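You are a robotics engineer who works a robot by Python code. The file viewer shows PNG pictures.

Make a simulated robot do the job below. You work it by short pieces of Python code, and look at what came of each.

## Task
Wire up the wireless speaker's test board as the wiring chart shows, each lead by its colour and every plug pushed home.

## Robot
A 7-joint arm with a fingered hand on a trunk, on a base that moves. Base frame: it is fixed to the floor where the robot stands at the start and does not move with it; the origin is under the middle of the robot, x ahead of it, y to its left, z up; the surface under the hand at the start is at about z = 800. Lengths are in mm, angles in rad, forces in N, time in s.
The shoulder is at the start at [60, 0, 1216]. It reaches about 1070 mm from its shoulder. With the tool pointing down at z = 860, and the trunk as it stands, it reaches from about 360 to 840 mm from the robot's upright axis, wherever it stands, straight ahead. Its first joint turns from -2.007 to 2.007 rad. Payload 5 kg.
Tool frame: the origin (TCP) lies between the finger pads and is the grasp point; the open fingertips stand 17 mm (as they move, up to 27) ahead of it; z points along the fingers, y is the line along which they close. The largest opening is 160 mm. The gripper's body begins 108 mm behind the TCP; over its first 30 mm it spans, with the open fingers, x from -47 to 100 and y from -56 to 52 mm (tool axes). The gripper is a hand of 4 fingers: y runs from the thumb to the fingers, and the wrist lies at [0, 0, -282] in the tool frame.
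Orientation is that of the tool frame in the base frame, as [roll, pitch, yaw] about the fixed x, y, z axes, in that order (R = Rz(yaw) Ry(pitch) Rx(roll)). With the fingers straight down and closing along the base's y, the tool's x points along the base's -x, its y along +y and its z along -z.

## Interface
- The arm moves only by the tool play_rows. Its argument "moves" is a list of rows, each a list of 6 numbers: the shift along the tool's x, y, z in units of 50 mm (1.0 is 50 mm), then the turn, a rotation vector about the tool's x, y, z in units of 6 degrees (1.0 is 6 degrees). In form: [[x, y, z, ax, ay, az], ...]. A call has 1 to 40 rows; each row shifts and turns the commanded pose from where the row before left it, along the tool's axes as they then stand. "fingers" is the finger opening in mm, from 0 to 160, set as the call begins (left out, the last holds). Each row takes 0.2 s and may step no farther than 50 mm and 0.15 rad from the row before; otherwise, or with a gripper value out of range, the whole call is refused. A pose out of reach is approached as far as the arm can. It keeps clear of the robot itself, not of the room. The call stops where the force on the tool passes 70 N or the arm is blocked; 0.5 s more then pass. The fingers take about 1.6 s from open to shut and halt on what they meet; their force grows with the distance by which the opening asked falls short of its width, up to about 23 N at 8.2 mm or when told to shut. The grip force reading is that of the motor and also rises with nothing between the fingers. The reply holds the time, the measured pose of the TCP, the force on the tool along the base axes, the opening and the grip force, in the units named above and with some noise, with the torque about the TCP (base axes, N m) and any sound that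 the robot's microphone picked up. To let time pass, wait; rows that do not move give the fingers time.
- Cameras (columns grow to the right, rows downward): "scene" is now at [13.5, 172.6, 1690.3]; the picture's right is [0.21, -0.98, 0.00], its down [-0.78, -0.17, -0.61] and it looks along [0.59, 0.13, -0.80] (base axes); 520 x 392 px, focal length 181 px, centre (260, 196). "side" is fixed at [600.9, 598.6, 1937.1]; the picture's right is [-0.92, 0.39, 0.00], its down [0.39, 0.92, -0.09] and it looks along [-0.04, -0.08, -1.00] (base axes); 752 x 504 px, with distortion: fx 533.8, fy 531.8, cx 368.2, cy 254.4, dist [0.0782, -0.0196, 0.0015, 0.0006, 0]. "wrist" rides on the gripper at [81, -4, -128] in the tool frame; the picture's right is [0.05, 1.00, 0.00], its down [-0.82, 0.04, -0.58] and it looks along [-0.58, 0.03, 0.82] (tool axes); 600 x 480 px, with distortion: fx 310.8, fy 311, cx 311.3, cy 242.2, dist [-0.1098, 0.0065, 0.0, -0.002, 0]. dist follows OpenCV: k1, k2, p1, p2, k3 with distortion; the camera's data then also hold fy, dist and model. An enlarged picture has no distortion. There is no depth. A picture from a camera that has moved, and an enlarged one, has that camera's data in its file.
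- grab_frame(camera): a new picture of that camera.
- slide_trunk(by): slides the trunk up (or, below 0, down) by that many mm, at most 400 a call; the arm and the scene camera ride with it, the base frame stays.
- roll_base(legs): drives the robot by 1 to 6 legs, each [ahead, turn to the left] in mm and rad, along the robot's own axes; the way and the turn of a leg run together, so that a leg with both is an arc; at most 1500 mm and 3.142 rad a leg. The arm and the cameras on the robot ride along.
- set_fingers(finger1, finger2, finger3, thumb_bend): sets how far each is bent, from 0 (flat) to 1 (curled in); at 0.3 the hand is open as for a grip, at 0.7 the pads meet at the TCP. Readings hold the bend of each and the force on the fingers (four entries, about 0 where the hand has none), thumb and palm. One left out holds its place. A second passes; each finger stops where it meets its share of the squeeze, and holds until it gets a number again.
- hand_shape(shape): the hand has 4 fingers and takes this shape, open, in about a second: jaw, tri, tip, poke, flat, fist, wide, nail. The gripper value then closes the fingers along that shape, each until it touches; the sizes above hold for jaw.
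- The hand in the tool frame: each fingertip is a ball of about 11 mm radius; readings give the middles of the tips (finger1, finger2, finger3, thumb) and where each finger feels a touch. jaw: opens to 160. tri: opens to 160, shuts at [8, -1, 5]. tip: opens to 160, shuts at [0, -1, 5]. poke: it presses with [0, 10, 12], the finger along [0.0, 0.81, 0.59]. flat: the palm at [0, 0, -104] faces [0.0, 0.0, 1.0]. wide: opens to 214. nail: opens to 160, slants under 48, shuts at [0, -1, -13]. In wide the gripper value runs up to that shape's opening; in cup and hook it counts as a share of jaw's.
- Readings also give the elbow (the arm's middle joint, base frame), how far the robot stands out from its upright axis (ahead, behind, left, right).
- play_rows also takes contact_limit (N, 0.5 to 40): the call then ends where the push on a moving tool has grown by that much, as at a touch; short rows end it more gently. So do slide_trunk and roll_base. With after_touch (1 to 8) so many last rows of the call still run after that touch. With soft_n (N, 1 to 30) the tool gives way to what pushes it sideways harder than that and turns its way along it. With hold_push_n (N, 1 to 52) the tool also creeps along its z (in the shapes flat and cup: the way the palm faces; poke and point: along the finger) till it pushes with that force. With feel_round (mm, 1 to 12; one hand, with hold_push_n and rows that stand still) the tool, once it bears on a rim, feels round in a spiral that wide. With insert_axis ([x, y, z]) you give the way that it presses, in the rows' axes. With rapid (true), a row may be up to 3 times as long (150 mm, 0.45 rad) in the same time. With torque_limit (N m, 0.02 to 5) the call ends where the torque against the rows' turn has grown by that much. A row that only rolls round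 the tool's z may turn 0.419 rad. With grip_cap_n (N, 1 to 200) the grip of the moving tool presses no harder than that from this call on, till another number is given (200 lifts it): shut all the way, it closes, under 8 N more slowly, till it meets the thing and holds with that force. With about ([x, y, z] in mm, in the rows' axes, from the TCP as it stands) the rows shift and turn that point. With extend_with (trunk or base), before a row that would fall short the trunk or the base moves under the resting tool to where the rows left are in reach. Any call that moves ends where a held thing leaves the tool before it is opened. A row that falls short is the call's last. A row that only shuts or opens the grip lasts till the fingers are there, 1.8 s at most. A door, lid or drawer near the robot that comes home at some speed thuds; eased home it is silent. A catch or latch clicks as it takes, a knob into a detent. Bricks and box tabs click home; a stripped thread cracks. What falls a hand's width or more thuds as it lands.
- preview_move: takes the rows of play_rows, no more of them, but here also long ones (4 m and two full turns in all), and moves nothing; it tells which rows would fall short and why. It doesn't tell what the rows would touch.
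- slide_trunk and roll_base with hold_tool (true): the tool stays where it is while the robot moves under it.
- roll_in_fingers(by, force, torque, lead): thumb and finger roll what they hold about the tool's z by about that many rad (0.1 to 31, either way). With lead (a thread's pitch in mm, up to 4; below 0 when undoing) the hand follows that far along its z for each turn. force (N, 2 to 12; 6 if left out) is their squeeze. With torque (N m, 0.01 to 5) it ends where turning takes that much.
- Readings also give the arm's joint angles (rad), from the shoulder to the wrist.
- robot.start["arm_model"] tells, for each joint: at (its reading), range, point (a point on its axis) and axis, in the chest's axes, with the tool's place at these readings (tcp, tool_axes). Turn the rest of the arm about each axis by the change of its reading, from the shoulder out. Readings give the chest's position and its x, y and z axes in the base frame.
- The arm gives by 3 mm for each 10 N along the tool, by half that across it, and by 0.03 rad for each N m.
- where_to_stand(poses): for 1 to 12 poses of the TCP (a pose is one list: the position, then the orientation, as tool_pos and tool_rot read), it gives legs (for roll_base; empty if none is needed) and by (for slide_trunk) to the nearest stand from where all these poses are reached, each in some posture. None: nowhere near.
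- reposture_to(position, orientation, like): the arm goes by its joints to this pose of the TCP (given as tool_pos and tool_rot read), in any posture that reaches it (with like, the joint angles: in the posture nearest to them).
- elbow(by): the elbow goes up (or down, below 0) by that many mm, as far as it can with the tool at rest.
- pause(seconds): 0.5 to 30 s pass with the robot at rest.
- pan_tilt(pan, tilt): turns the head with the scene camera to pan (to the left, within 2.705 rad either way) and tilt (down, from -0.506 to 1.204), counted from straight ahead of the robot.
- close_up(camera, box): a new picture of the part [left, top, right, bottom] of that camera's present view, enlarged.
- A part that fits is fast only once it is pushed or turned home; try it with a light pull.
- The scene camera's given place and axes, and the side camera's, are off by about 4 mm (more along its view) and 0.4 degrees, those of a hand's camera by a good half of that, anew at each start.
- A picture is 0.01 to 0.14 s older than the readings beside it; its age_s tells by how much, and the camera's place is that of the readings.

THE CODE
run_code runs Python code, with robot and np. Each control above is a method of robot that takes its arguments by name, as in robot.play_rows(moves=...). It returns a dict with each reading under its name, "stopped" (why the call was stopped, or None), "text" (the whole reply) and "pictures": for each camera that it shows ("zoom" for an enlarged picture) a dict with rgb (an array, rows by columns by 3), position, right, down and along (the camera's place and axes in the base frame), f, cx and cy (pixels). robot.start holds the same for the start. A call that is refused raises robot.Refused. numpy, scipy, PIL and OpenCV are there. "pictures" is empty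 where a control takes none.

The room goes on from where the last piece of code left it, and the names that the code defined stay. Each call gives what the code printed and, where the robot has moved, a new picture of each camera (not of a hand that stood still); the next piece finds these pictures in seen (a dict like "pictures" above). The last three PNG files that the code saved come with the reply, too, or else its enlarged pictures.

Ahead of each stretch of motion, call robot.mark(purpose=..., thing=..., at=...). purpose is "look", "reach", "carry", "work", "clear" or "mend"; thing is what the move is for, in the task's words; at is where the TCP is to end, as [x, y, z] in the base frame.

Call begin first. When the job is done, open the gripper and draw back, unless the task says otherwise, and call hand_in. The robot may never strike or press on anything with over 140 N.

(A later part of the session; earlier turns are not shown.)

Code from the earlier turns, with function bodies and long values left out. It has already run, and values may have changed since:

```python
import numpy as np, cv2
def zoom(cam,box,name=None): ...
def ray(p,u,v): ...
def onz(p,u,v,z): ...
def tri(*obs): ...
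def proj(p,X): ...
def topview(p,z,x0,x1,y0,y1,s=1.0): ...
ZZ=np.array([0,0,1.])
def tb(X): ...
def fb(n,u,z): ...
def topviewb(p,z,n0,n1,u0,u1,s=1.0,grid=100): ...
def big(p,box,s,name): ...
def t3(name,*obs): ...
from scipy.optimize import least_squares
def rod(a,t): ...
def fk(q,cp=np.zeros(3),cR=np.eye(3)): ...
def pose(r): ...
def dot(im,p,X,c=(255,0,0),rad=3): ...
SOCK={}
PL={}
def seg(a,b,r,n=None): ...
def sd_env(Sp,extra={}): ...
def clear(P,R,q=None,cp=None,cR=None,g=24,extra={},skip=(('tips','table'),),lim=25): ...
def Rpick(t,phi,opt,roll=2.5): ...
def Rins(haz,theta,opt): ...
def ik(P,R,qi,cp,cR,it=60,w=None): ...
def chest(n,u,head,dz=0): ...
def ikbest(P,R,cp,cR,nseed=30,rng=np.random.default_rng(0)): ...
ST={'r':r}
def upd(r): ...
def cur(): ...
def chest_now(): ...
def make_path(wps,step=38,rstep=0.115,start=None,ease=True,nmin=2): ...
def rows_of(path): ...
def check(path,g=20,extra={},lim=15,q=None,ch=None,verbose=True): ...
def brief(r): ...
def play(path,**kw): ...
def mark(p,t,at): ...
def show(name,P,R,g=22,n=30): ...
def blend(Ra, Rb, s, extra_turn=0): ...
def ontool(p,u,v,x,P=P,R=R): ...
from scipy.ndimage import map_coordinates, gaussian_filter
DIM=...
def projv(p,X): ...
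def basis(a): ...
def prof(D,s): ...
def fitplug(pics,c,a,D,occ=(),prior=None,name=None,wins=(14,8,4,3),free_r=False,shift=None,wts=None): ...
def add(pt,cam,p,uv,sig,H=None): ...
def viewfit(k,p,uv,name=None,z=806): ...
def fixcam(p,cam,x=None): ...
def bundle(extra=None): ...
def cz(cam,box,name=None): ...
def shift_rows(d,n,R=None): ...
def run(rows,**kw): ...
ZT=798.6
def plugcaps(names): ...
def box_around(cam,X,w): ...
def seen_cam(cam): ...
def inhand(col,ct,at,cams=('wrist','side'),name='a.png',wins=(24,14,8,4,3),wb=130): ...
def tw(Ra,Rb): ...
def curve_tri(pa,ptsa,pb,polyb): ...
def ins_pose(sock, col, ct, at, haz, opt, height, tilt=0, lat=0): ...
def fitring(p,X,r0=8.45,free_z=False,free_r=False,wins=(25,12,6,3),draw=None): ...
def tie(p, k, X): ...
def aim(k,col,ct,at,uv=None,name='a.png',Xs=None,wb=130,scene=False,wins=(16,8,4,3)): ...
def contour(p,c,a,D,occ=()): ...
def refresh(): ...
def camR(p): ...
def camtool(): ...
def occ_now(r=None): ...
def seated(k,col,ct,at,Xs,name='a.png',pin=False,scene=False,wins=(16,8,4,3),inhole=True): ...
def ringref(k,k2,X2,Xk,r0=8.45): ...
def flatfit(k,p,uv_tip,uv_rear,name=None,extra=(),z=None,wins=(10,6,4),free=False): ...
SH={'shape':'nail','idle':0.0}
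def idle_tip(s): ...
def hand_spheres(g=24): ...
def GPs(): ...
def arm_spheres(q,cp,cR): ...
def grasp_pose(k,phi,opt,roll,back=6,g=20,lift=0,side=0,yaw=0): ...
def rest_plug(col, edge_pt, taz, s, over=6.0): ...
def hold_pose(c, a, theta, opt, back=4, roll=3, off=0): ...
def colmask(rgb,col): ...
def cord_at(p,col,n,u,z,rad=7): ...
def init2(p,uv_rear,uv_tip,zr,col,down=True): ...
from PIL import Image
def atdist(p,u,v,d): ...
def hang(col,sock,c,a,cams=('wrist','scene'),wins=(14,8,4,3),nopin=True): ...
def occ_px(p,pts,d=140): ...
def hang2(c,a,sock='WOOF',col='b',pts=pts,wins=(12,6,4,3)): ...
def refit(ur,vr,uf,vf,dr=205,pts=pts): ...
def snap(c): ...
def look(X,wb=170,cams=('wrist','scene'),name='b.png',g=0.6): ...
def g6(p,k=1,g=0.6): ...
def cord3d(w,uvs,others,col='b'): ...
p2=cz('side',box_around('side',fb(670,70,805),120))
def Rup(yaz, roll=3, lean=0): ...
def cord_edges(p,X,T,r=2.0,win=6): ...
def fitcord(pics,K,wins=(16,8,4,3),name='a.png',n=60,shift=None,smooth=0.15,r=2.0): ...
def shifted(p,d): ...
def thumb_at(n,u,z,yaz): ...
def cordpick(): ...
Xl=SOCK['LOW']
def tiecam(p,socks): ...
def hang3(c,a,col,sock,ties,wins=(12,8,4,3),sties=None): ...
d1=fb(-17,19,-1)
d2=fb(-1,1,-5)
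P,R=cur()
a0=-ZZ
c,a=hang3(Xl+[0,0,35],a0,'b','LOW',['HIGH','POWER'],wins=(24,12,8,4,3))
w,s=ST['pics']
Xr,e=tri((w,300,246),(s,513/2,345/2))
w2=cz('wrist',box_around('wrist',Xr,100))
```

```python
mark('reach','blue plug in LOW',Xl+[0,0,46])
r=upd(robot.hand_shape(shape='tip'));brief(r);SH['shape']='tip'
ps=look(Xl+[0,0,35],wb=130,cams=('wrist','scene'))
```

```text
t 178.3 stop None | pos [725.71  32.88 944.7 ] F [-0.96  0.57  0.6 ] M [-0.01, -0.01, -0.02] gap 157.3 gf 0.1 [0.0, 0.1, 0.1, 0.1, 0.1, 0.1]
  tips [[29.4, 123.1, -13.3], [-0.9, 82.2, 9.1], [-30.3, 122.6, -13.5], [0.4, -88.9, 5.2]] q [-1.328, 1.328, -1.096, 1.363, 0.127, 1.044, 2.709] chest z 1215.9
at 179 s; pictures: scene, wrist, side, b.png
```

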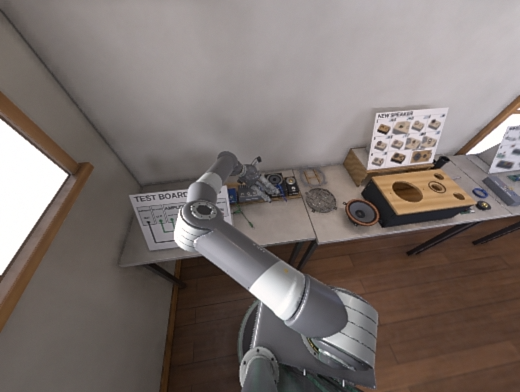

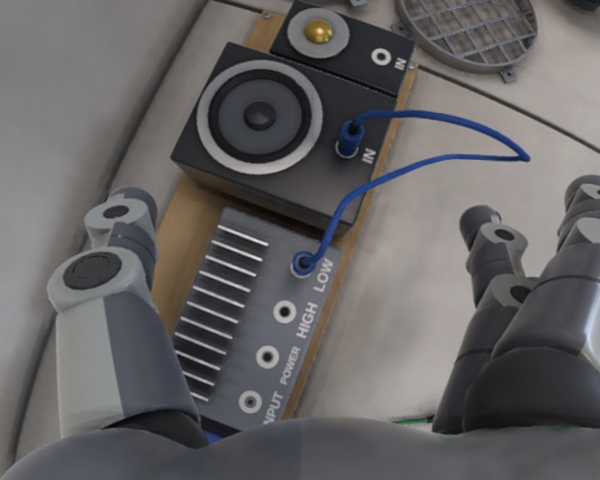

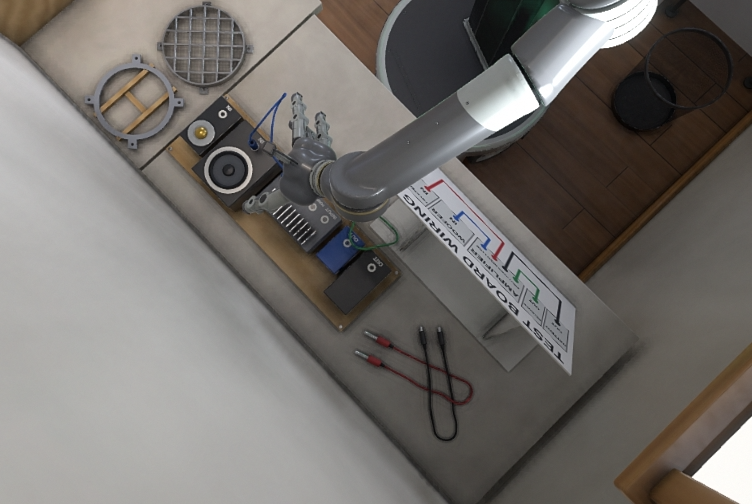

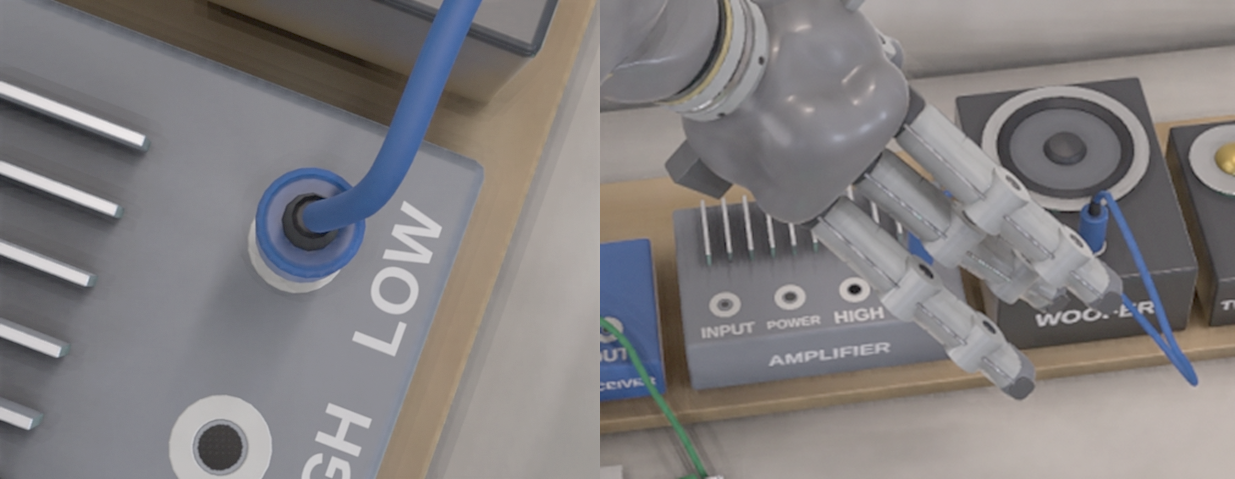

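```python
def rearfit(w,X,r0,col,wins=(25,12,6,3),skip=None):
    # centre of a plug's rear face seen about end-on (height from X kept, radius free)
    lab=gaussian_filter(cv2.cvtColor(w['rgb'].astype(np.float32)/255,cv2.COLOR_RGB2LAB)*np.array([1,1.5,1.5]),(1,1,0))
    uv=proj(w,X).astype(float);rp=w['f']*r0/((X-w['position'])@w['along']);th=np.linspace(0,2*np.pi,90,endpoint=False);E=np.stack([np.cos(th),np.sin(th)],1)
    for win in wins:
        ks=np.arange(-win-1,win+1.01,0.25);pts=uv+E[:,None]*(rp+ks)[None,:,None]
        pr=np.stack([map_coordinates(lab[...,ch],[pts[...,1],pts[...,0]],order=1,mode='nearest') for ch in range(3)],-1)
        g=np.linalg.norm(pr[:,8:]-pr[:,:-8],axis=-1);i=g.argmax(1);ok=g.max(1)>4;Q=(uv+E*(rp+ks[4:-4][i])[:,None])[ok]
        so=least_squares(lambda x:np.linalg.norm(Q-x[:2],axis=1)-x[2],[*uv,rp],loss='cauchy',f_scale=0.7);uv,rp=so.x[:2],so.x[2]
    return uv,rp
w=ps[0];Xs,rr,n,rs=fitring(w,SOCK['HIGH']);print(tb(Xs-SOCK['HIGH']),n)
w=tiecam(w,['HIGH'])
uv,rp=rearfit(w,atdist(w,311,223,190),7.45,'b',wins=(6,3));print(uv,rp,w['f']*7.45/rp,tb(atdist(w,*uv,w['f']*7.45/rp)-Xl))
P,R=cur();Pc,Rc=camtool();Pc=Pc+(w['position']-ps[0]['position']);print('reading-cam',tb(P-Pc))
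R1=Rins(92,24,'M');G=Xl+fb(-0.6,-1.5,21+22.5)
P1=G-R1@GPs()+(P-Pc)*[1,1,0]*0.7
path=make_path([(P1,R1)],step=12,rstep=0.07);q=check(path,g=34,lim=30)
print(clear(P1-[0,0,21],R1,q,*chest_now(),g=14.9))
```

```text
[ 0.49 -0.68 -0.  ] 52
   ring HIGH [ 0.49 -0.68 -0.  ] 52 0.21
[309.9  222.42] 55.22303274816292 191.10993139635352 [-1.03 -1.28 47.59]
reading-cam [-0.82 -1.94 -0.22]
rows 9 q end [-1.12  1.29 -0.98  1.19  0.24  1.28  2.72] 
 near: [(17.6, 9, ('tips', 'fins')), (22.8, 0, ('wrist', 'chart')), (26.6, 9, ('tips', 'amp')), (27.5, 9, ('dist', 'fins'))]
[(5.4, 'tips', 'fins'), (5.5, 'tips', 'amp'), (8.0, 'dist', 'fins'), (14.0, 'dist', 'amp'), (15.6, 'knuck', 'fins'), (18.4, 'pinch', 'fins'), (24.1, 'tips', 'woof'), (24.9, 'knuck', 'amp')]
at 179 s; pictures: none, as the robot has not moved
```

```python
mark('reach','blue plug in LOW',P1)
r=play(path,fingers=30,grip_cap_n=200)
def plug_in_tool(col,Xrear,gp_back,wb=110):
    w=cz('wrist',box_around('wrist',Xrear,wb));Pc,Rc=camtool()
    uv,rp=rearfit(w,Xrear,DIM[col]['r'],col)
    o,d=ray(w,*uv);X=o+d*(w['f']*DIM[col]['r']/rp)/(d@w['along'])
    im=g6(w).copy();cv2.circle(im,(int(uv[0]*16),int(uv[1]*16)),int(rp*16),(255,255,0),1,cv2.LINE_AA,4);Image.fromarray(im).save('b.png')
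    G=X-ZZ*gp_back;e=G-(Pc+Rc@GPs());print('rear',tb(X),'grip point - pads: board',tb(e),'tool',np.round(Rc.T@e,1))
    return e
e=plug_in_tool('b',Xl+[0,0,49],5.5)
```

```text
t 180.9 stop None | pos [721.    52.17 902.1 ] F [ 0.22 -0.83 -0.3 ] M [0.02, -0.01, 0.0] gap 38.3 gf 6.4 [0.1, 0.0, 0.0, 0.0, 0.0, 0.1]
  tips [[29.6, 124.3, -15.0], [0.2, 26.5, 6.1], [-30.1, 125.6, -15.1], [0.0, -34.1, 4.3]] q [-1.126, 1.297, -0.979, 1.192, 0.237, 1.285, 2.721] chest z 1216.0
   ["joints allow a turn about the tool's z of: [0.698, -6.283]"]
  err [-1.68  0.81 -0.77] [-0.13  0.13 -0.22]
rear [723.37  50.87 902.13] grip point - pads: board [-0.05 -0.83 -2.93] tool [-0.4  0.1  3. ]
at 181 s; pictures: scene, wrist, side, b.png
```

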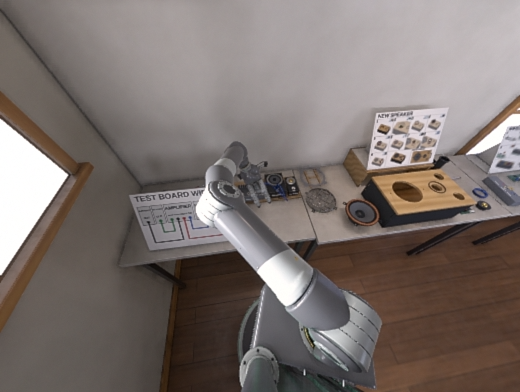

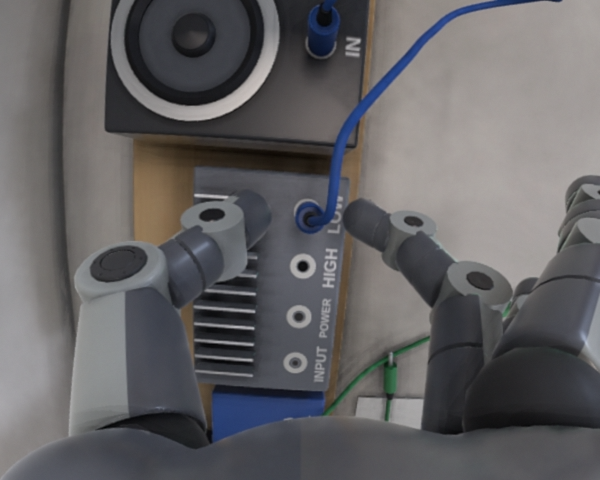

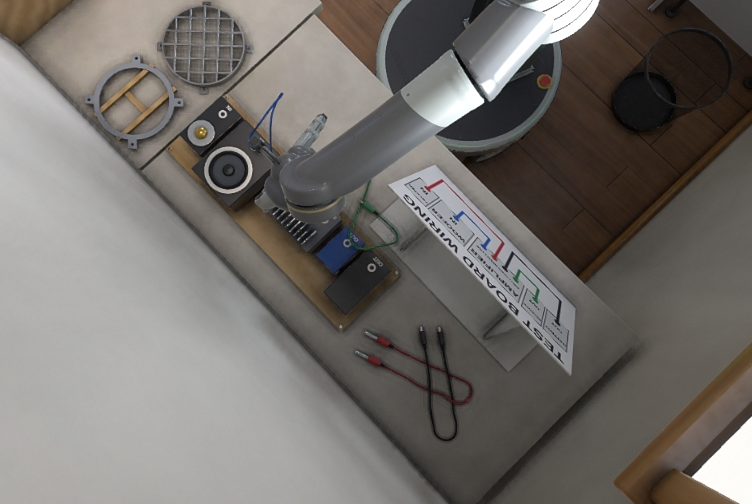

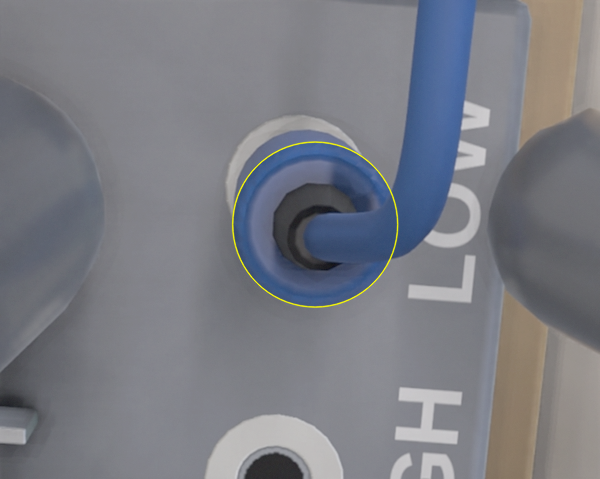

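```python
r=run(shift_rows(fb(0,-0.6,-0.6),2),fingers=20)
r=run([[0]*6],fingers=0,grip_cap_n=19)
z0=cur()[0][2]
ff=r['finger forces']
if ff[1]>10 and ff[4]>10:
    mark('work','blue plug home in LOW',cur()[0]-[0,0,21])
    r=run(shift_rows([0,0,-20],5)+shift_rows([0,0,-9],5),contact_limit=19)
    print('travel',z0-cur()[0][2])
ps=look(Xl+[0,0,30],wb=150,cams=('wrist',))
```

```text
t 182.3 stop None | pos [722.45  52.05 901.5 ] F [0.15 0.69 0.2 ] M [0.02, 0.03, -0.02] gap 19.4 gf 0.1 [0.0, 0.1, 0.1, 0.1, 0.0, 0.0]
  tips [[30.6, 122.7, -12.5], [-0.4, 17.4, 5.2], [-30.2, 120.4, -10.1], [0.0, -22.2, 2.3]] q [-1.124, 1.299, -0.977, 1.19, 0.239, 1.283, 2.721] chest z 1216.0
   ["joints allow a turn about the tool's z of: [0.698, -6.283]"]
t 183.7 stop None | pos [722.51  51.92 901.4 ] F [-1.12 -0.43 -0.5 ] M [-0.01, -0.02, 0.02] gap 11.0 gf 19.3 [0.1, 17.4, 0.1, 0.1, 17.3, 0.1]
  tips [[30.3, 111.6, -4.7], [-0.1, 14.4, 5.6], [-29.9, 106.8, -0.8], [-0.5, -16.5, 4.6]] q [-1.124, 1.299, -0.977, 1.19, 0.239, 1.283, 2.721] chest z 1216.0
   ['mean force: [0.04, -0.15, 0.19]', 'touch: [-, [0.1, 7.6, 5.3], -, [-1.0, -7.5, 4.0]]', "joints allow a turn about the tool's z of: [0.698, -6.283]"]
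t 185.9 stop None | pos [722.18  50.77 879.7 ] F [ 1.52  0.92 11.7 ] M [-0.05, 0.0, 0.01] gap 11.4 gf 18.9 [0.1, 19.8, 0.1, 0.0, 20.5, 0.0]
  tips [[30.0, 95.3, 4.8], [0.0, 14.2, 4.3], [-29.9, 106.8, -0.8], [-0.4, -16.1, 2.8]] q [-1.115, 1.337, -0.967, 1.171, 0.26, 1.257, 2.742] chest z 1216.2
   ['touch: [-, [-0.4, 7.1, 4.8], -, [-0.1, -7.3, 2.8]]', "joints allow a turn about the tool's z of: [0.698, -6.283]", 'heard: snap']
travel 21.699999999999932
at 186 s; pictures: scene, wrist, side, b.png
```

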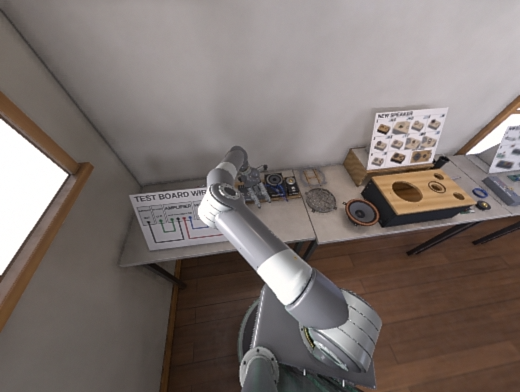

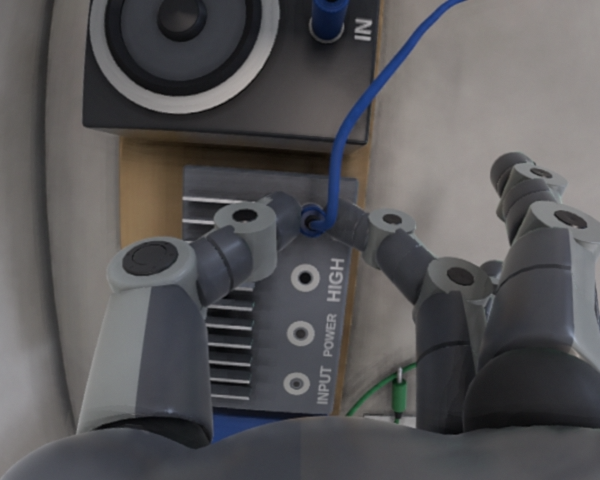

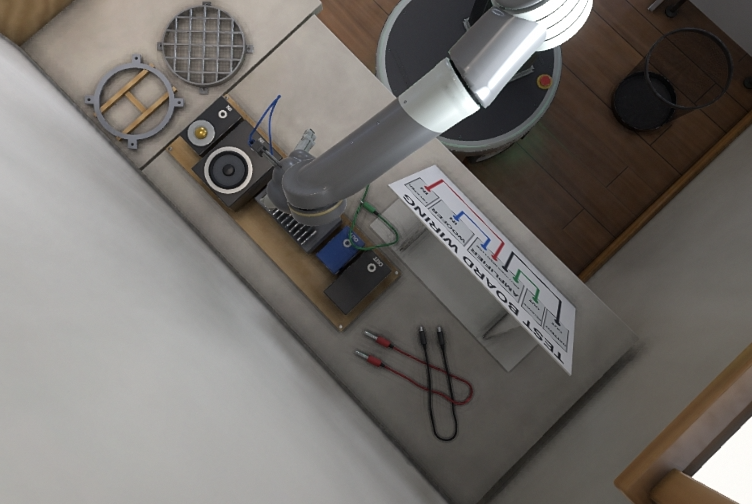

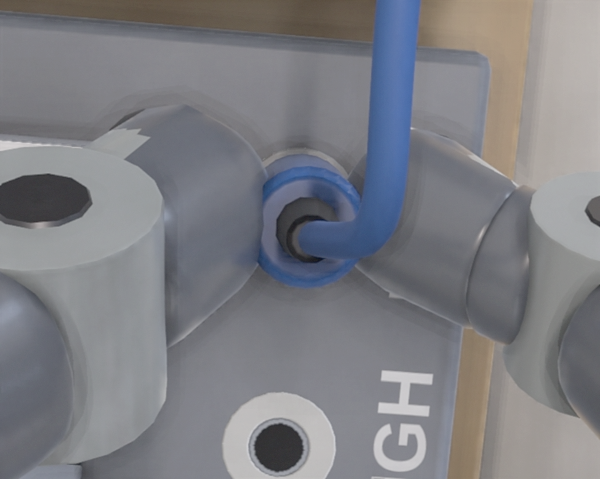

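```python
P,R=cur();mark('work','light pull on the blue plug in LOW',P+[0,0,2])
r=run(shift_rows([0,0,7],2)+shift_rows([0,0,6],4),contact_limit=14)
Image.fromarray(g6(p2)).save('p.png')
print([ (j['range']) for j in robot.start['arm_model']['joints']] if 'joints' in robot.start['arm_model'] else robot.start['arm_model'])
```

```text
t 187.3 stop None | pos [721.57  51.42 882.  ] F [ 1.79  1.36 -1.8 ] M [0.01, 0.01, -0.02] gap 10.8 gf 19.4 [0.1, 14.9, 0.0, 0.1, 16.7, 0.0]
  tips [[30.0, 95.3, 4.8], [0.0, 14.2, 4.3], [-29.9, 106.8, -0.8], [-0.3, -16.9, 4.4]] q [-1.117, 1.328, -0.965, 1.178, 0.258, 1.262, 2.735] chest z 1215.7
   ['touch: [-, [0.4, 6.7, 5.0], -, [-0.2, -6.9, 3.9]]', "joints allow a turn about the tool's z of: [0.698, -6.283]"]
{'at': [-0.76655, 0.39165, 0.53634, 1.79751, -0.55868, 1.19189, -0.50527], 'range': [[-1.95477, 1.95477], [-0.31416, 2.70526], [-2.56563, 2.56563], [0.03491, 2.56563], [-2.86234, 2.86234], [-2.86234, 2.86234], [-3.00197, 3.00197]], 'point': [[60.0, -0.2, -99.9], [60.0, -0.3, 0.1], [91.9, 30.4, 107.3], [175.0, 138.5, 344.7], [206.4, 262.0, 311.1], [246.7, 485.6, 170.1], [246.7, 485.6, 100.1]], 'axis': [[0.0, 0.0002, -1.0], [-0.6936, 0.7203, 0.0001], [0.275, 0.2646, 0.9243], [-0.9364, 0.2916, 0.1951], [0.1505, 0.8362, -0.5273], [-0.7578, 0.4192, -0.5], [0.0, 0.0003, -1.0]], 'slides': [False, False, False, False, False, False, False], 'tcp': [246.7, 485.6, -111.6], 'tool_axes': [[-1.0, -0.0001, 0.0], [-0.0001, 1.0, 0.0003], [0.0, 0.0003, -1.0]]}
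at 187 s; pictures: scene, wrist, side, p.png
```

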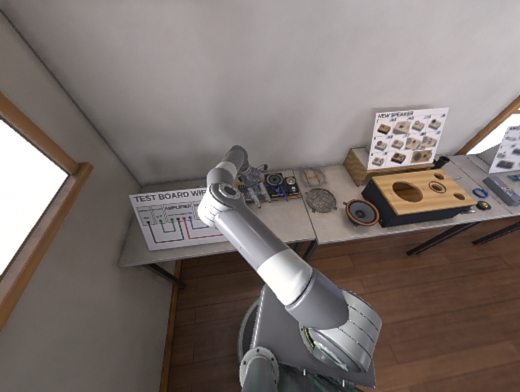

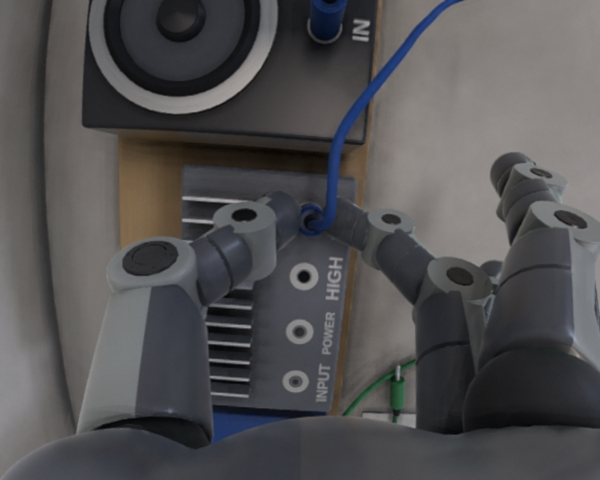

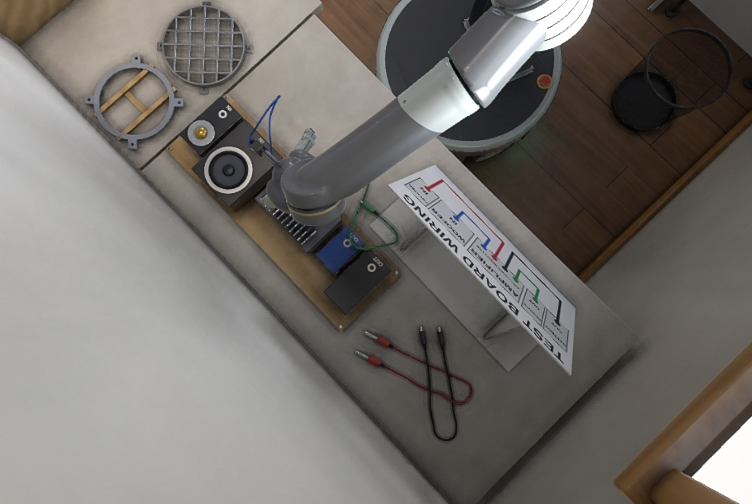

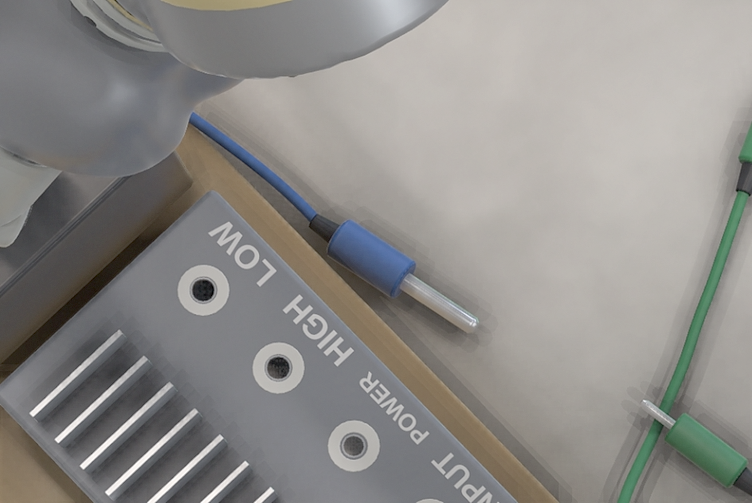

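```python
p=cz('side',box_around('side',fb(640,220,815),150))
Image.fromarray(g6(p)).save('p.png')
Image.fromarray(topviewb(p,ZT+5,500,760,100,330,s=3.5,grid=20)).save('a.png')
PLs=PL.get('g1');print(PLs)
```

```text
{'c': array([528.73, 412.05, 811.48]), 't': array([ 0.51, -0.86,  0.  ])}
at 187 s; pictures: p.png, a.png
```

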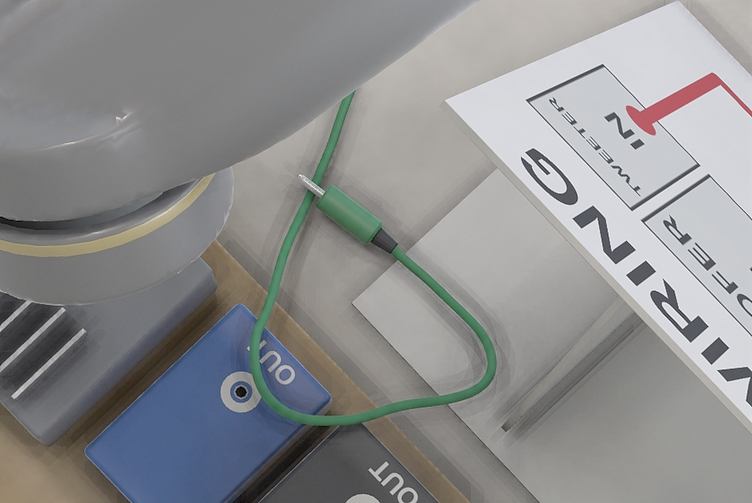

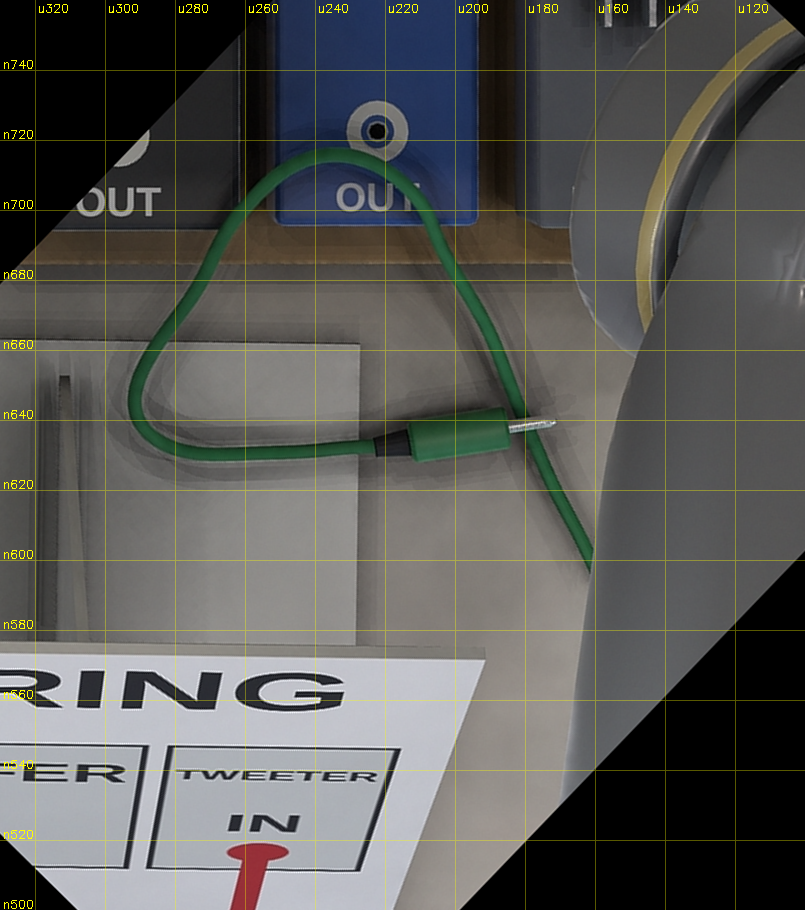

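```python
SH['shape']='nail'
flatfit('g1',p,(301,177),(377,233),name='a.png',free=True,z=805.5)
Xc,az=cord_at(p,'g',632,235,805,rad=6);print(tb(Xc),az)
cp,cR=chest_now()
def hv(az): return fb(np.cos(np.radians(az)),np.sin(np.radians(az)),0)
blue={'LOWp':((724.4,51.9,855),(724.4,51.9,886),7.5),'WOOFp':((724.4,-44.7,870),(724.4,-44.7,901),7.5)}
for yaz,lean in [(165,15),(175,15),(185,15),(175,20),(165,20)]:
    R=Rup(yaz,2,lean);P=Xc-R@[0,-1.5,-4];low=min((P+R@s_[:3])[2]-s_[3] for s_ in hand_spheres(11)['tips']);P[2]+=803-low
    for q in ikbest(P,R,cp,cR,12):
        if abs(q[4])<1.6: print(yaz,lean,tb(P),q,clear(P,R,q,cp,cR,g=11,lim=22,skip=(('tips','cbase'),('tips','table'))))
print()
SH['idle']=1
for sock in ('REC','INPUT'):
  for haz,th_ in [(225,60),(235,60),(250,60),(235,68)]:
    R=Rins(haz,th_,'P');P=SOCK[sock]+[0,0,38+2]-R@[9,-1.5,-3]
    for q in ikbest(P,R,cp,cR,14):
        print(sock,haz,th_,tb(P),q,clear(P,R,q,cp,cR,g=2,lim=22,extra=blue))
SH['idle']=0
```

```text
7, 'knuck', 'rec'), (15.5, 'dist', 'rec'), (16.5, 'flange', 'chart'), (18.1, 'pinch', 'amp'), (18.2, 'f3', 'cbase')]
185 15 [630.3  235.9  805.59] [-0.36  1.11  0.45  1.46 -0.43  0.72 -3.  ] [(-9.1, 'wrist', 'chart'), (-5.0, 'pinch', 'rec'), (1.2, 'f3', 'chart'), (2.7, 'knuck', 'board'), (4.2, 'dist', 'board'), (4.2, 'dist', 'cbase'), (4.2, 'pinch', 'board'), (7.0, 'f1', 'table'), (7.1, 'knuck', 'cbase'), (8.0, 'pinch', 'cbase'), (8.6, 'dist', 'table'), (9.5, 'knuck', 'table'), (11.4, 'pinch', 'table'), (11.7, 'fore', 'chart'), (12.9, 'palm', 'chart'), (14.2, 'knuck', 'rec'), (14.8, 'dist', 'rec'), (18.2, 'f3', 'cbase'), (20.9, 'flange', 'chart')]
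185 15 [630.3  235.9  805.59] [-0.72  1.05 -0.08  1.46  0.35  0.78  2.73] [(-6.1, 'wrist', 'chart'), (-5.0, 'pinch', 'rec'), (1.2, 'f3', 'chart'), (2.7, 'knuck', 'board'), (4.2, 'dist', 'board'), (4.2, 'dist', 'cbase'), (4.2, 'pinch', 'board'), (7.0, 'f1', 'table'), (7.1, 'knuck', 'cbase'), (8.0, 'pinch', 'cbase'), (8.6, 'dist', 'table'), (9.5, 'knuck', 'table'), (11.4, 'pinch', 'table'), (11.7, 'fore', 'chart'), (12.9, 'palm', 'chart'), (14.2, 'knuck', 'rec'), (14.8, 'dist', 'rec'), (18.2, 'f3', 'cbase'), (20.9, 'flange', 'chart')]
175 20 [630.51 236.52 806.25] [-0.68  1.03 -0.07  1.54  0.57  0.7   2.71] [(-4.3, 'pinch', 'rec'), (3.7, 'f3', 'chart'), (4.3, 'knuck', 'board'), (4.5, 'dist', 'cbase'), (4.8, 'f1', 'table'), (4.9, 'dist', 'board'), (4.9, 'pinch', 'board'), (6.5, 'f1', 'cbase'), (7.6, 'knuck', 'cbase'), (8.0, 'pinch', 'cbase'), (8.9, 'dist', 'table'), (9.2, 'knuck', 'table'), (11.6, 'pinch', 'table'), (12.6, 'palm', 'chart'), (13.3, 'f1', 'chart'), (13.7, 'pinch', 'amp'), (14.1, 'wrist', 'chart'), (14.9, 'knuck', 'rec'), (15.6, 'dist', 'rec'), (20.9, 'f3', 'cbase')]
175 20 [630.51 236.52 806.25] [-0.34  1.08  0.41  1.54 -0.17  0.57 -3.  ] [(-4.3, 'pinch', 'rec'), (3.7, 'f3', 'chart'), (4.3, 'knuck', 'board'), (4.5, 'dist', 'cbase'), (4.8, 'f1', 'table'), (4.9, 'dist', 'board'), (4.9, 'pinch', 'board'), (6.5, 'f1', 'cbase'), (7.6, 'knuck', 'cbase'), (8.0, 'pinch', 'cbase'), (8.9, 'dist', 'table'), (9.2, 'knuck', 'table'), (11.6, 'pinch', 'table'), (11.7, 'wrist', 'chart'), (12.6, 'palm', 'chart'), (13.3, 'f1', 'chart'), (13.7, 'pinch', 'amp'), (14.9, 'knuck', 'rec'), (15.6, 'dist', 'rec'), (20.9, 'f3', 'cbase')]
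165 20 [630.79 236.75 806.25] [-0.33  1.06  0.43  1.6  -0.22  0.46 -2.73] [(-0.9, 'pinch', 'rec'), (0.4, 'f1', 'cbase'), (4.6, 'dist', 'cbase'), (4.8, 'f1', 'table'), (6.5, 'dist', 'board'), (6.5, 'pinch', 'board'), (6.6, 'knuck', 'board'), (6.8, 'pinch', 'amp'), (7.1, 'f3', 'sR3'), (7.5, 'f1', 'chart'), (8.9, 'dist', 'table'), (8.9, 'palm', 'chart'), (8.9, 'pinch', 'cbase'), (9.2, 'knuck', 'cbase'), (9.2, 'knuck', 'table'), (10.2, 'wrist', 'chart'), (10.7, 'f3', 'chart'), (11.6, 'pinch', 'table'), (15.2, 'f3', 'sR4'), (15.8, 'knuck', 'rec'), (17.7, 'dist', 'rec'), (20.9, 'f3', 'cbase')]
165 20 [630.79 236.75 806.25] [-0.44  1.03  0.27  1.6   0.13  0.47 -3.  ] [(-0.9, 'pinch', 'rec'), (0.4, 'f1', 'cbase'), (4.6, 'dist', 'cbase'), (4.8, 'f1', 'table'), (6.5, 'dist', 'board'), (6.5, 'pinch', 'board'), (6.6, 'knuck', 'board'), (6.8, 'pinch', 'amp'), (7.1, 'f3', 'sR3'), (7.5, 'f1', 'chart'), (8.9, 'dist', 'table'), (8.9, 'palm', 'chart'), (8.9, 'pinch', 'cbase'), (9.2, 'knuck', 'cbase'), (9.2, 'knuck', 'table'), (10.1, 'wrist', 'chart'), (10.7, 'f3', 'chart'), (11.6, 'pinch', 'table'), (15.2, 'f3', 'sR4'), (15.8, 'knuck', 'rec'), (17.7, 'dist', 'rec'), (20.9, 'f3', 'cbase')]

REC 225 60 [727.96 232.88 890.59] [-0.54  0.99 -0.02  1.83  2.11  0.95  1.59] [(4.7, 'f1', 'bat'), (18.5, 'f1', 'rec')]
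REC 225 60 [727.96 232.88 890.59] [ 0.38  1.64  1.18  1.83 -2.86  0.41 -0.51] [(4.7, 'f1', 'bat'), (18.5, 'f1', 'rec')]
REC 225 60 [727.96 232.88 890.59] [-0.51  0.99  0.02  1.83 -0.53 -0.93 -1.09] [(4.7, 'f1', 'bat'), (18.5, 'f1', 'rec')]
REC 235 60 [726.84 233.47 890.59] [-0.43  1.03  0.03  1.74 -0.85 -0.95 -0.95] [(12.6, 'f1', 'bat'), (19.0, 'f1', 'rec')]
REC 235 60 [726.84 233.47 890.59] [ 0.31  1.47  1.03  1.74 -0.29 -0.08 -2.76] [(12.6, 'f1', 'bat'), (19.0, 'f1', 'rec')]
REC 235 60 [726.84 233.47 890.59] [-0.44  1.03  0.03  1.74  1.79  0.95  1.69] [(12.6, 'f1', 'bat'), (19.0, 'f1', 'rec')]
REC 235 60 [726.84 233.47 890.59] [ 0.34  1.53  1.09  1.74 -2.6   0.09 -0.59] [(12.6, 'f1', 'bat'), (19.0, 'f1', 'rec')]
REC 235 60 [726.84 233.47 890.59] [0.3  1.45 1.01 1.74 2.56 0.09 0.61] [(12.6, 'f1', 'bat'), (19.0, 'f1', 'rec')]
REC 235 60 [726.84 233.47 890.59] [-0.06  1.12  0.5   1.74 -1.06 -0.58 -1.27] [(12.6, 'f1', 'bat'), (19.0, 'f1', 'rec')]
REC 250 60 [725.02 233.98 890.59] [-0.07  1.17  0.46  1.55 -1.68 -0.73 -0.75] [(10.6, 'cam', 'amp')]
REC 250 60 [725.02 233.98 890.59] [-0.4   1.1   0.    1.55 -1.21 -1.09 -0.69] [(10.6, 'cam', 'amp')]
REC 250 60 [725.02 233.98 890.59] [-0.41  1.1  -0.01  1.54  1.35  1.1   1.86] [(10.6, 'cam', 'amp')]
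REC 250 60 [725.02 233.98 890.59] [ 0.34  1.6   1.16  1.54 -0.52  0.4  -3.  ] [(10.6, 'cam', 'amp')]
REC 250 60 [725.02 233.98 890.59] [ 0.33  1.58  1.15  1.54  2.86 -0.39  0.3 ] [(10.6, 'cam', 'amp')]
REC 250 60 [725.02 233.98 890.59] [-0.07  1.17  0.46  1.54  1.09  0.73  2.02] [(10.6, 'cam', 'amp')]
REC 235 68 [726.3  232.7  891.52] [ 0.45  1.75  1.2   1.73  0.77 -0.07  2.17] [(10.4, 'f1', 'bat'), (19.5, 'f1', 'rec')]
REC 235 68 [726.3  232.7  891.52] [ 0.44  1.72  1.18  1.73 -2.86  0.05 -0.51] [(10.4, 'f1', 'bat'), (19.5, 'f1', 'rec')]
REC 235 68 [726.3  232.7  891.52] [-0.55  1.1  -0.14  1.73 -0.6  -1.28 -0.86] [(10.4, 'f1', 'bat'), (19.5, 'f1', 'rec')]
REC 235 68 [726.3  232.7  891.52] [-0.43  1.09  0.    1.73  1.8   1.17  1.54] [(10.4, 'f1', 'bat'), (19.5, 'f1', 'rec')]
REC 235 68 [726.3  232.7  891.52] [ 0.42  1.68  1.14  1.73 -0.47 -0.06 -2.81] [(10.4, 'f1', 'bat'), (19.5, 'f1', 'rec')]
INPUT 225 60 [728.44 166.62 901.09] [ 0.48  1.51  1.1   1.86  0.3  -0.26  3.  ] [(16.2, 'f1', 'rec'), (19.8, 'f1', 'amp')]
INPUT 225 60 [728.44 166.62 901.09] [-0.44  0.96 -0.06  1.86 -0.65 -1.01 -0.98] [(16.2, 'f1', 'rec'), (19.8, 'f1', 'amp')]
INPUT 225 60 [728.44 166.62 901.09] [0.12 1.1  0.61 1.86 2.09 0.54 1.27] [(16.2, 'f1', 'rec'), (19.8, 'f1', 'amp')]
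INPUT 225 60 [728.44 166.62 901.09] [-0.38  0.96  0.01  1.86  1.96  0.97  1.6 ] [(16.2, 'f1', 'rec'), (19.8, 'f1', 'amp')]
INPUT 225 60 [728.44 166.62 901.09] [ 0.49  1.54  1.13  1.86 -2.86  0.27 -0.41] [(16.2, 'f1', 'rec'), (19.8, 'f1', 'amp')]
INPUT 235 60 [727.33 167.22 901.09] [-0.31  1.    0.03  1.76 -0.97 -0.99 -0.9 ] [(20.3, 'f1', 'amp'), (21.3, 'f1', 'rec')]
INPUT 235 60 [727.33 167.22 901.09] [ 0.44  1.45  1.04  1.76 -2.73 -0.05 -0.38] [(20.3, 'f1', 'amp'), (21.3, 'f1', 'rec')]
INPUT 235 60 [727.33 167.22 901.09] [-0.34  1.   -0.    1.76  1.64  1.02  1.72] [(20.3, 'f1', 'amp'), (21.3, 'f1', 'rec')]
INPUT 250 60 [725.5  167.73 901.09] [ 0.47  1.64  1.23  1.55 -0.69  0.54 -3.  ] [(8.8, 'cam', 'woof'), (20.9, 'cam', 'amp')]
INPUT 250 60 [725.5  167.73 901.09] [-0.56  1.12 -0.37  1.55 -0.96 -1.45 -0.53] [(8.8, 'cam', 'woof'), (20.9, 'cam', 'amp')]
INPUT 250 60 [725.5  167.73 901.09] [-0.31  1.07 -0.03  1.55 -1.27 -1.18 -0.65] [(8.8, 'cam', 'woof'), (20.9, 'cam', 'amp')]
INPUT 250 60 [725.5  167.73 901.09] [-0.3   1.07 -0.01  1.55  1.21  1.16  1.86] [(8.8, 'cam', 'woof'), (20.9, 'cam', 'amp')]
INPUT 250 60 [725.5  167.73 901.09] [ 0.46  1.59  1.18  1.55  2.86 -0.52  0.31] [(8.8, 'cam', 'woof'), (20.9, 'cam', 'amp')]
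INPUT 250 60 [725.5  167.73 901.09] [-0.04  1.11  0.34  1.55  1.03  0.89  1.99] [(8.8, 'cam', 'woof'), (20.9, 'cam', 'amp')]
INPUT 235 68 [726.79 166.44 902.02] [-0.29  1.07  0.02  1.75 -0.84 -1.19 -0.93] [(20.3, 'f1', 'amp'), (20.6, 'f1', 'rec')]
INPUT 235 68 [726.79 166.44 902.02] [ 0.56  1.68  1.17  1.75 -0.4   0.08 -3.  ] [(20.3, 'f1', 'amp'), (20.6, 'f1', 'rec')]
INPUT 235 68 [726.79 166.44 902.02] [0.54 1.62 1.12 1.75 0.51 0.09 2.42] [(20.3, 'f1', 'amp'), (20.6, 'f1', 'rec')]
INPUT 235 68 [726.79 166.44 902.02] [-0.3   1.07  0.01  1.75  1.65  1.21  1.56] [(20.3, 'f1', 'amp'), (20.6, 'f1', 'rec')]
at 187 s; pictures: a.png
```

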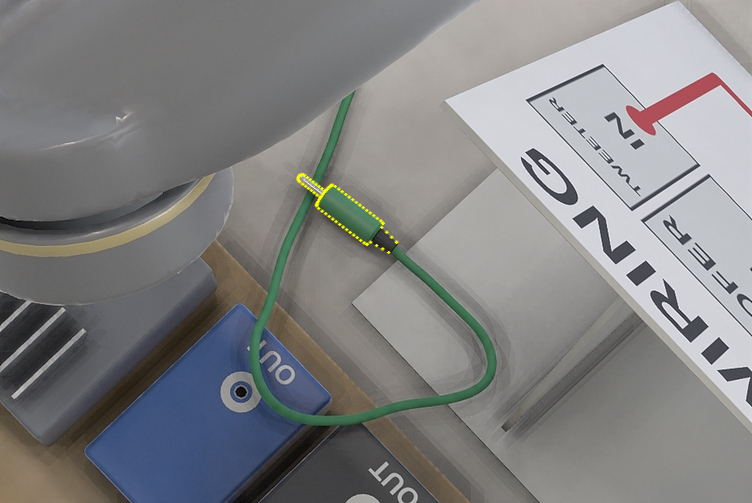

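```python
SH['shape']='tip';print(tb(PL['g1']['c']),tb(PL['g1']['t']))
th=np.array([0,-62.5,4.0])
def thumb_at(n,u,z,yaz,roll=3.5,lean=0): 
    R=Rup(yaz,roll,lean);return fb(n,u,z)-R@th,R
P,R=cur()
up=[(P+[0,0,30],R)]
e1=thumb_at(644,219,850,235);e2=thumb_at(644,219,820.5,235)
wps=[(P+fb(0,14,50),R),(fb(660,115,925),blend(R,e1[1],0.65)),e1,e2]
pa=make_path(up,step=15,ease=False);pb=make_path(wps,step=26,start=pa[-1])
q=check(pa,g=21,lim=12);q=check(pb,g=100,lim=25,q=q,extra=blue)
pc=make_path([thumb_at(640,211,817.5,235),thumb_at(636,203,816.3,235),thumb_at(608,150,816.3,232)],step=9,ease=False,start=e2)
check(pc,g=100,lim=25,q=q,extra=blue)
print(robot.preview_move(moves=rows_of(pa)+rows_of(pb)+rows_of(pc))['text'][:200])
```

```text
[635.19 198.42 798.68] [ 0.14 -0.99 -0.06]
rows 3 q end [-1.13  1.28 -0.98  1.19  0.23  1.3   2.71] 
 near: [(4.4, 0, ('tips', 'fins')), (5.7, 0, ('tips', 'amp')), (7.3, 0, ('dist', 'fins'))]
rows 15 q end [-1.08  1.04 -0.53  1.57  0.4   0.88  1.87] 
 near: [(-16.9, 15, ('wrist', 'chart')), (-2.8, 12, ('palm', 'chart')), (2.8, 15, ('tips', 'cbase')), (3.6, 15, ('fore', 'chart')), (7.2, 14, ('flange', 'chart')), (7.3, 13, ('wedge', 'chart')), (11.1, 15, ('dist', 'cbase')), (14.7, 15, ('dist', 'table')), (22.9, 15, ('knuck', 'cbase')), (22.9, 15, ('pinch', 'bat')), (22.9, 15, ('pinch', 'cbase'))]
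rows 9 q end [-1.01  0.96 -0.51  1.78  0.48  0.74  1.8 ] 
 near: [(-16.9, 0, ('wrist', 'chart')), (2.8, 0, ('tips', 'cbase')), (3.6, 0, ('fore', 'chart')), (7.3, 0, ('flange', 'chart')), (8.1, 0, ('wedge', 'chart')), (10.5, 2, ('dist', 'table')), (11.1, 0, ('dist', 'cbase')), (12.9, 0, ('palm', 'chart')), (20.2, 1, ('knuck', 'cbase')), (20.7, 1, ('pinch', 'cbase')), (22.9, 0, ('pinch', 'bat')), (23.1, 2, ('knuck', 'table')), (23.1, 2, ('pinch', 'table'))]
every row is in reach
fingertips at the last pose, as now bent (base frame): [[499.0, 195.0, 829.0], [494.0, 280.0, 824.0], [438.0, 202.0, 835.0], [504.0, 311.0, 823.0]]
at 187 s; pictures: scene, wrist, side
```

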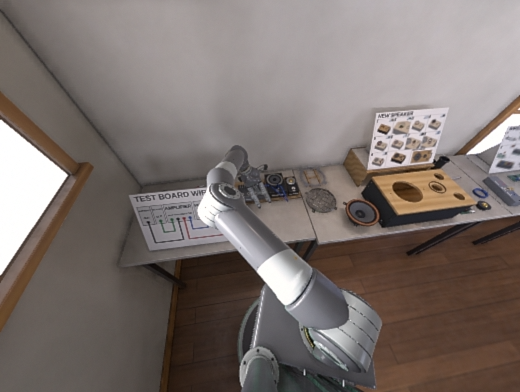

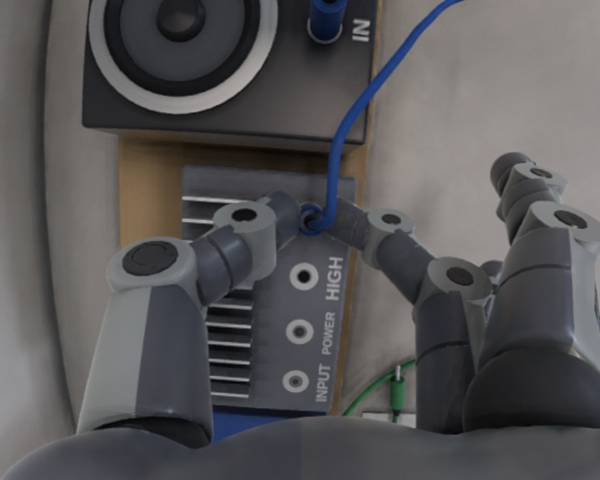

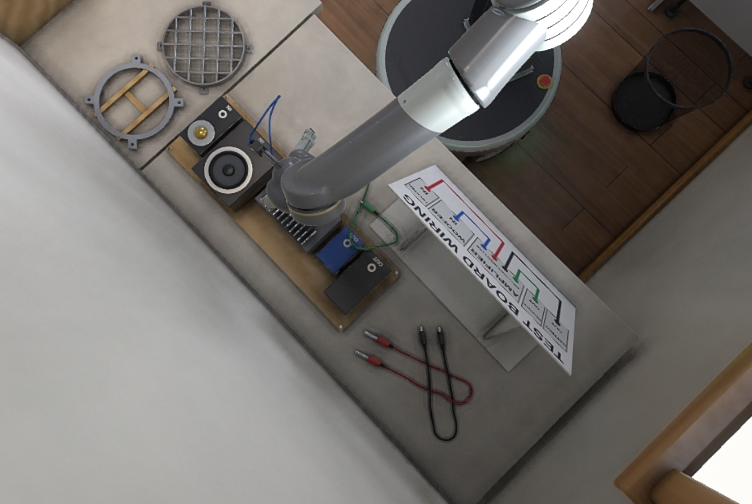

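```python
q0=np.array(ST['r']['joint angles'])
for g in (100,140):
  th=np.array([0,-(g/2+12.5),4.0])
  for yaz in (205,220,235,250):
    for lean in (8,14):
        P1,R1=thumb_at(644,219,821,yaz,2.0,lean);q,e=ik(P1,R1,[-0.9,1.0,-0.45,1.6,0.4,0.8,2.0],cp,cR)
        cl=clear(P1,R1,q,cp,cR,g=g,lim=28,extra=blue,skip=(('tips','table'),('tips','cbase'),('dist','cbase'),('dist','table'),('knuck','cbase'),('knuck','table'),('pinch','cbase'),('pinch','table')))
        print(g,yaz,lean,cl)
```

```text
100 205 8 [(-3.5, 'wedge', 'chart'), (2.4, 'wrist', 'chart'), (10.5, 'palm', 'chart'), (15.3, 'flange', 'chart'), (15.4, 'pinch', 'rec'), (19.9, 'fore', 'chart'), (22.7, 'f3', 'chart'), (25.6, 'knuck', 'board'), (27.4, 'dist', 'board'), (27.8, 'pinch', 'bat')]
100 205 14 [(5.3, 'wedge', 'chart'), (13.3, 'pinch', 'rec'), (22.8, 'wrist', 'chart'), (24.0, 'palm', 'chart'), (24.5, 'knuck', 'board'), (26.9, 'dist', 'board'), (27.5, 'pinch', 'board')]
100 220 8 [(5.9, 'wrist', 'chart'), (6.5, 'wedge', 'chart'), (17.8, 'pinch', 'rec'), (21.1, 'palm', 'chart'), (22.5, 'pinch', 'bat'), (25.5, 'fore', 'chart'), (25.6, 'knuck', 'board'), (26.5, 'flange', 'chart'), (27.9, 'dist', 'board')]
100 220 14 [(14.9, 'pinch', 'rec'), (19.2, 'wedge', 'chart'), (23.6, 'pinch', 'bat'), (24.3, 'knuck', 'board'), (26.8, 'wrist', 'chart'), (27.2, 'dist', 'board'), (27.9, 'pinch', 'board')]
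100 235 8 [(9.7, 'wrist', 'chart'), (21.4, 'pinch', 'bat'), (22.1, 'pinch', 'rec'), (23.6, 'wedge', 'chart'), (26.5, 'knuck', 'board')]
100 235 14 [(18.3, 'pinch', 'rec'), (20.0, 'pinch', 'bat'), (25.1, 'knuck', 'board'), (27.8, 'dist', 'board')]
100 250 8 [(12.6, 'wrist', 'chart'), (25.0, 'pinch', 'bat')]
100 250 14 [(21.4, 'pinch', 'bat'), (23.7, 'pinch', 'rec'), (26.9, 'knuck', 'board')]
140 205 8 [(-6.2, 'wedge', 'chart'), (9.4, 'palm', 'chart'), (15.4, 'pinch', 'rec'), (16.3, 'wrist', 'chart'), (21.3, 'flange', 'chart'), (25.6, 'knuck', 'board'), (27.4, 'dist', 'board'), (27.8, 'pinch', 'bat')]
140 205 14 [(6.7, 'wedge', 'chart'), (13.3, 'pinch', 'rec'), (23.9, 'palm', 'chart'), (24.5, 'knuck', 'board'), (26.9, 'dist', 'board'), (27.5, 'pinch', 'board')]
140 220 8 [(16.0, 'wedge', 'chart'), (17.8, 'pinch', 'rec'), (19.3, 'wrist', 'chart'), (21.2, 'palm', 'chart'), (22.5, 'pinch', 'bat'), (25.6, 'knuck', 'board'), (27.9, 'dist', 'board')]
140 220 14 [(14.9, 'pinch', 'rec'), (23.6, 'pinch', 'bat'), (24.3, 'knuck', 'board'), (27.2, 'dist', 'board'), (27.2, 'wedge', 'chart'), (27.9, 'pinch', 'board')]
140 235 8 [(21.4, 'pinch', 'bat'), (22.1, 'pinch', 'rec'), (23.0, 'wrist', 'chart'), (26.5, 'knuck', 'board')]
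140 235 14 [(18.3, 'pinch', 'rec'), (20.0, 'pinch', 'bat'), (25.1, 'knuck', 'board'), (27.8, 'dist', 'board')]
140 250 8 [(25.0, 'pinch', 'bat'), (26.5, 'wrist', 'chart')]
140 250 14 [(21.4, 'pinch', 'bat'), (23.7, 'pinch', 'rec'), (26.9, 'knuck', 'board')]
at 187 s; pictures: none, as the robot has not moved
```

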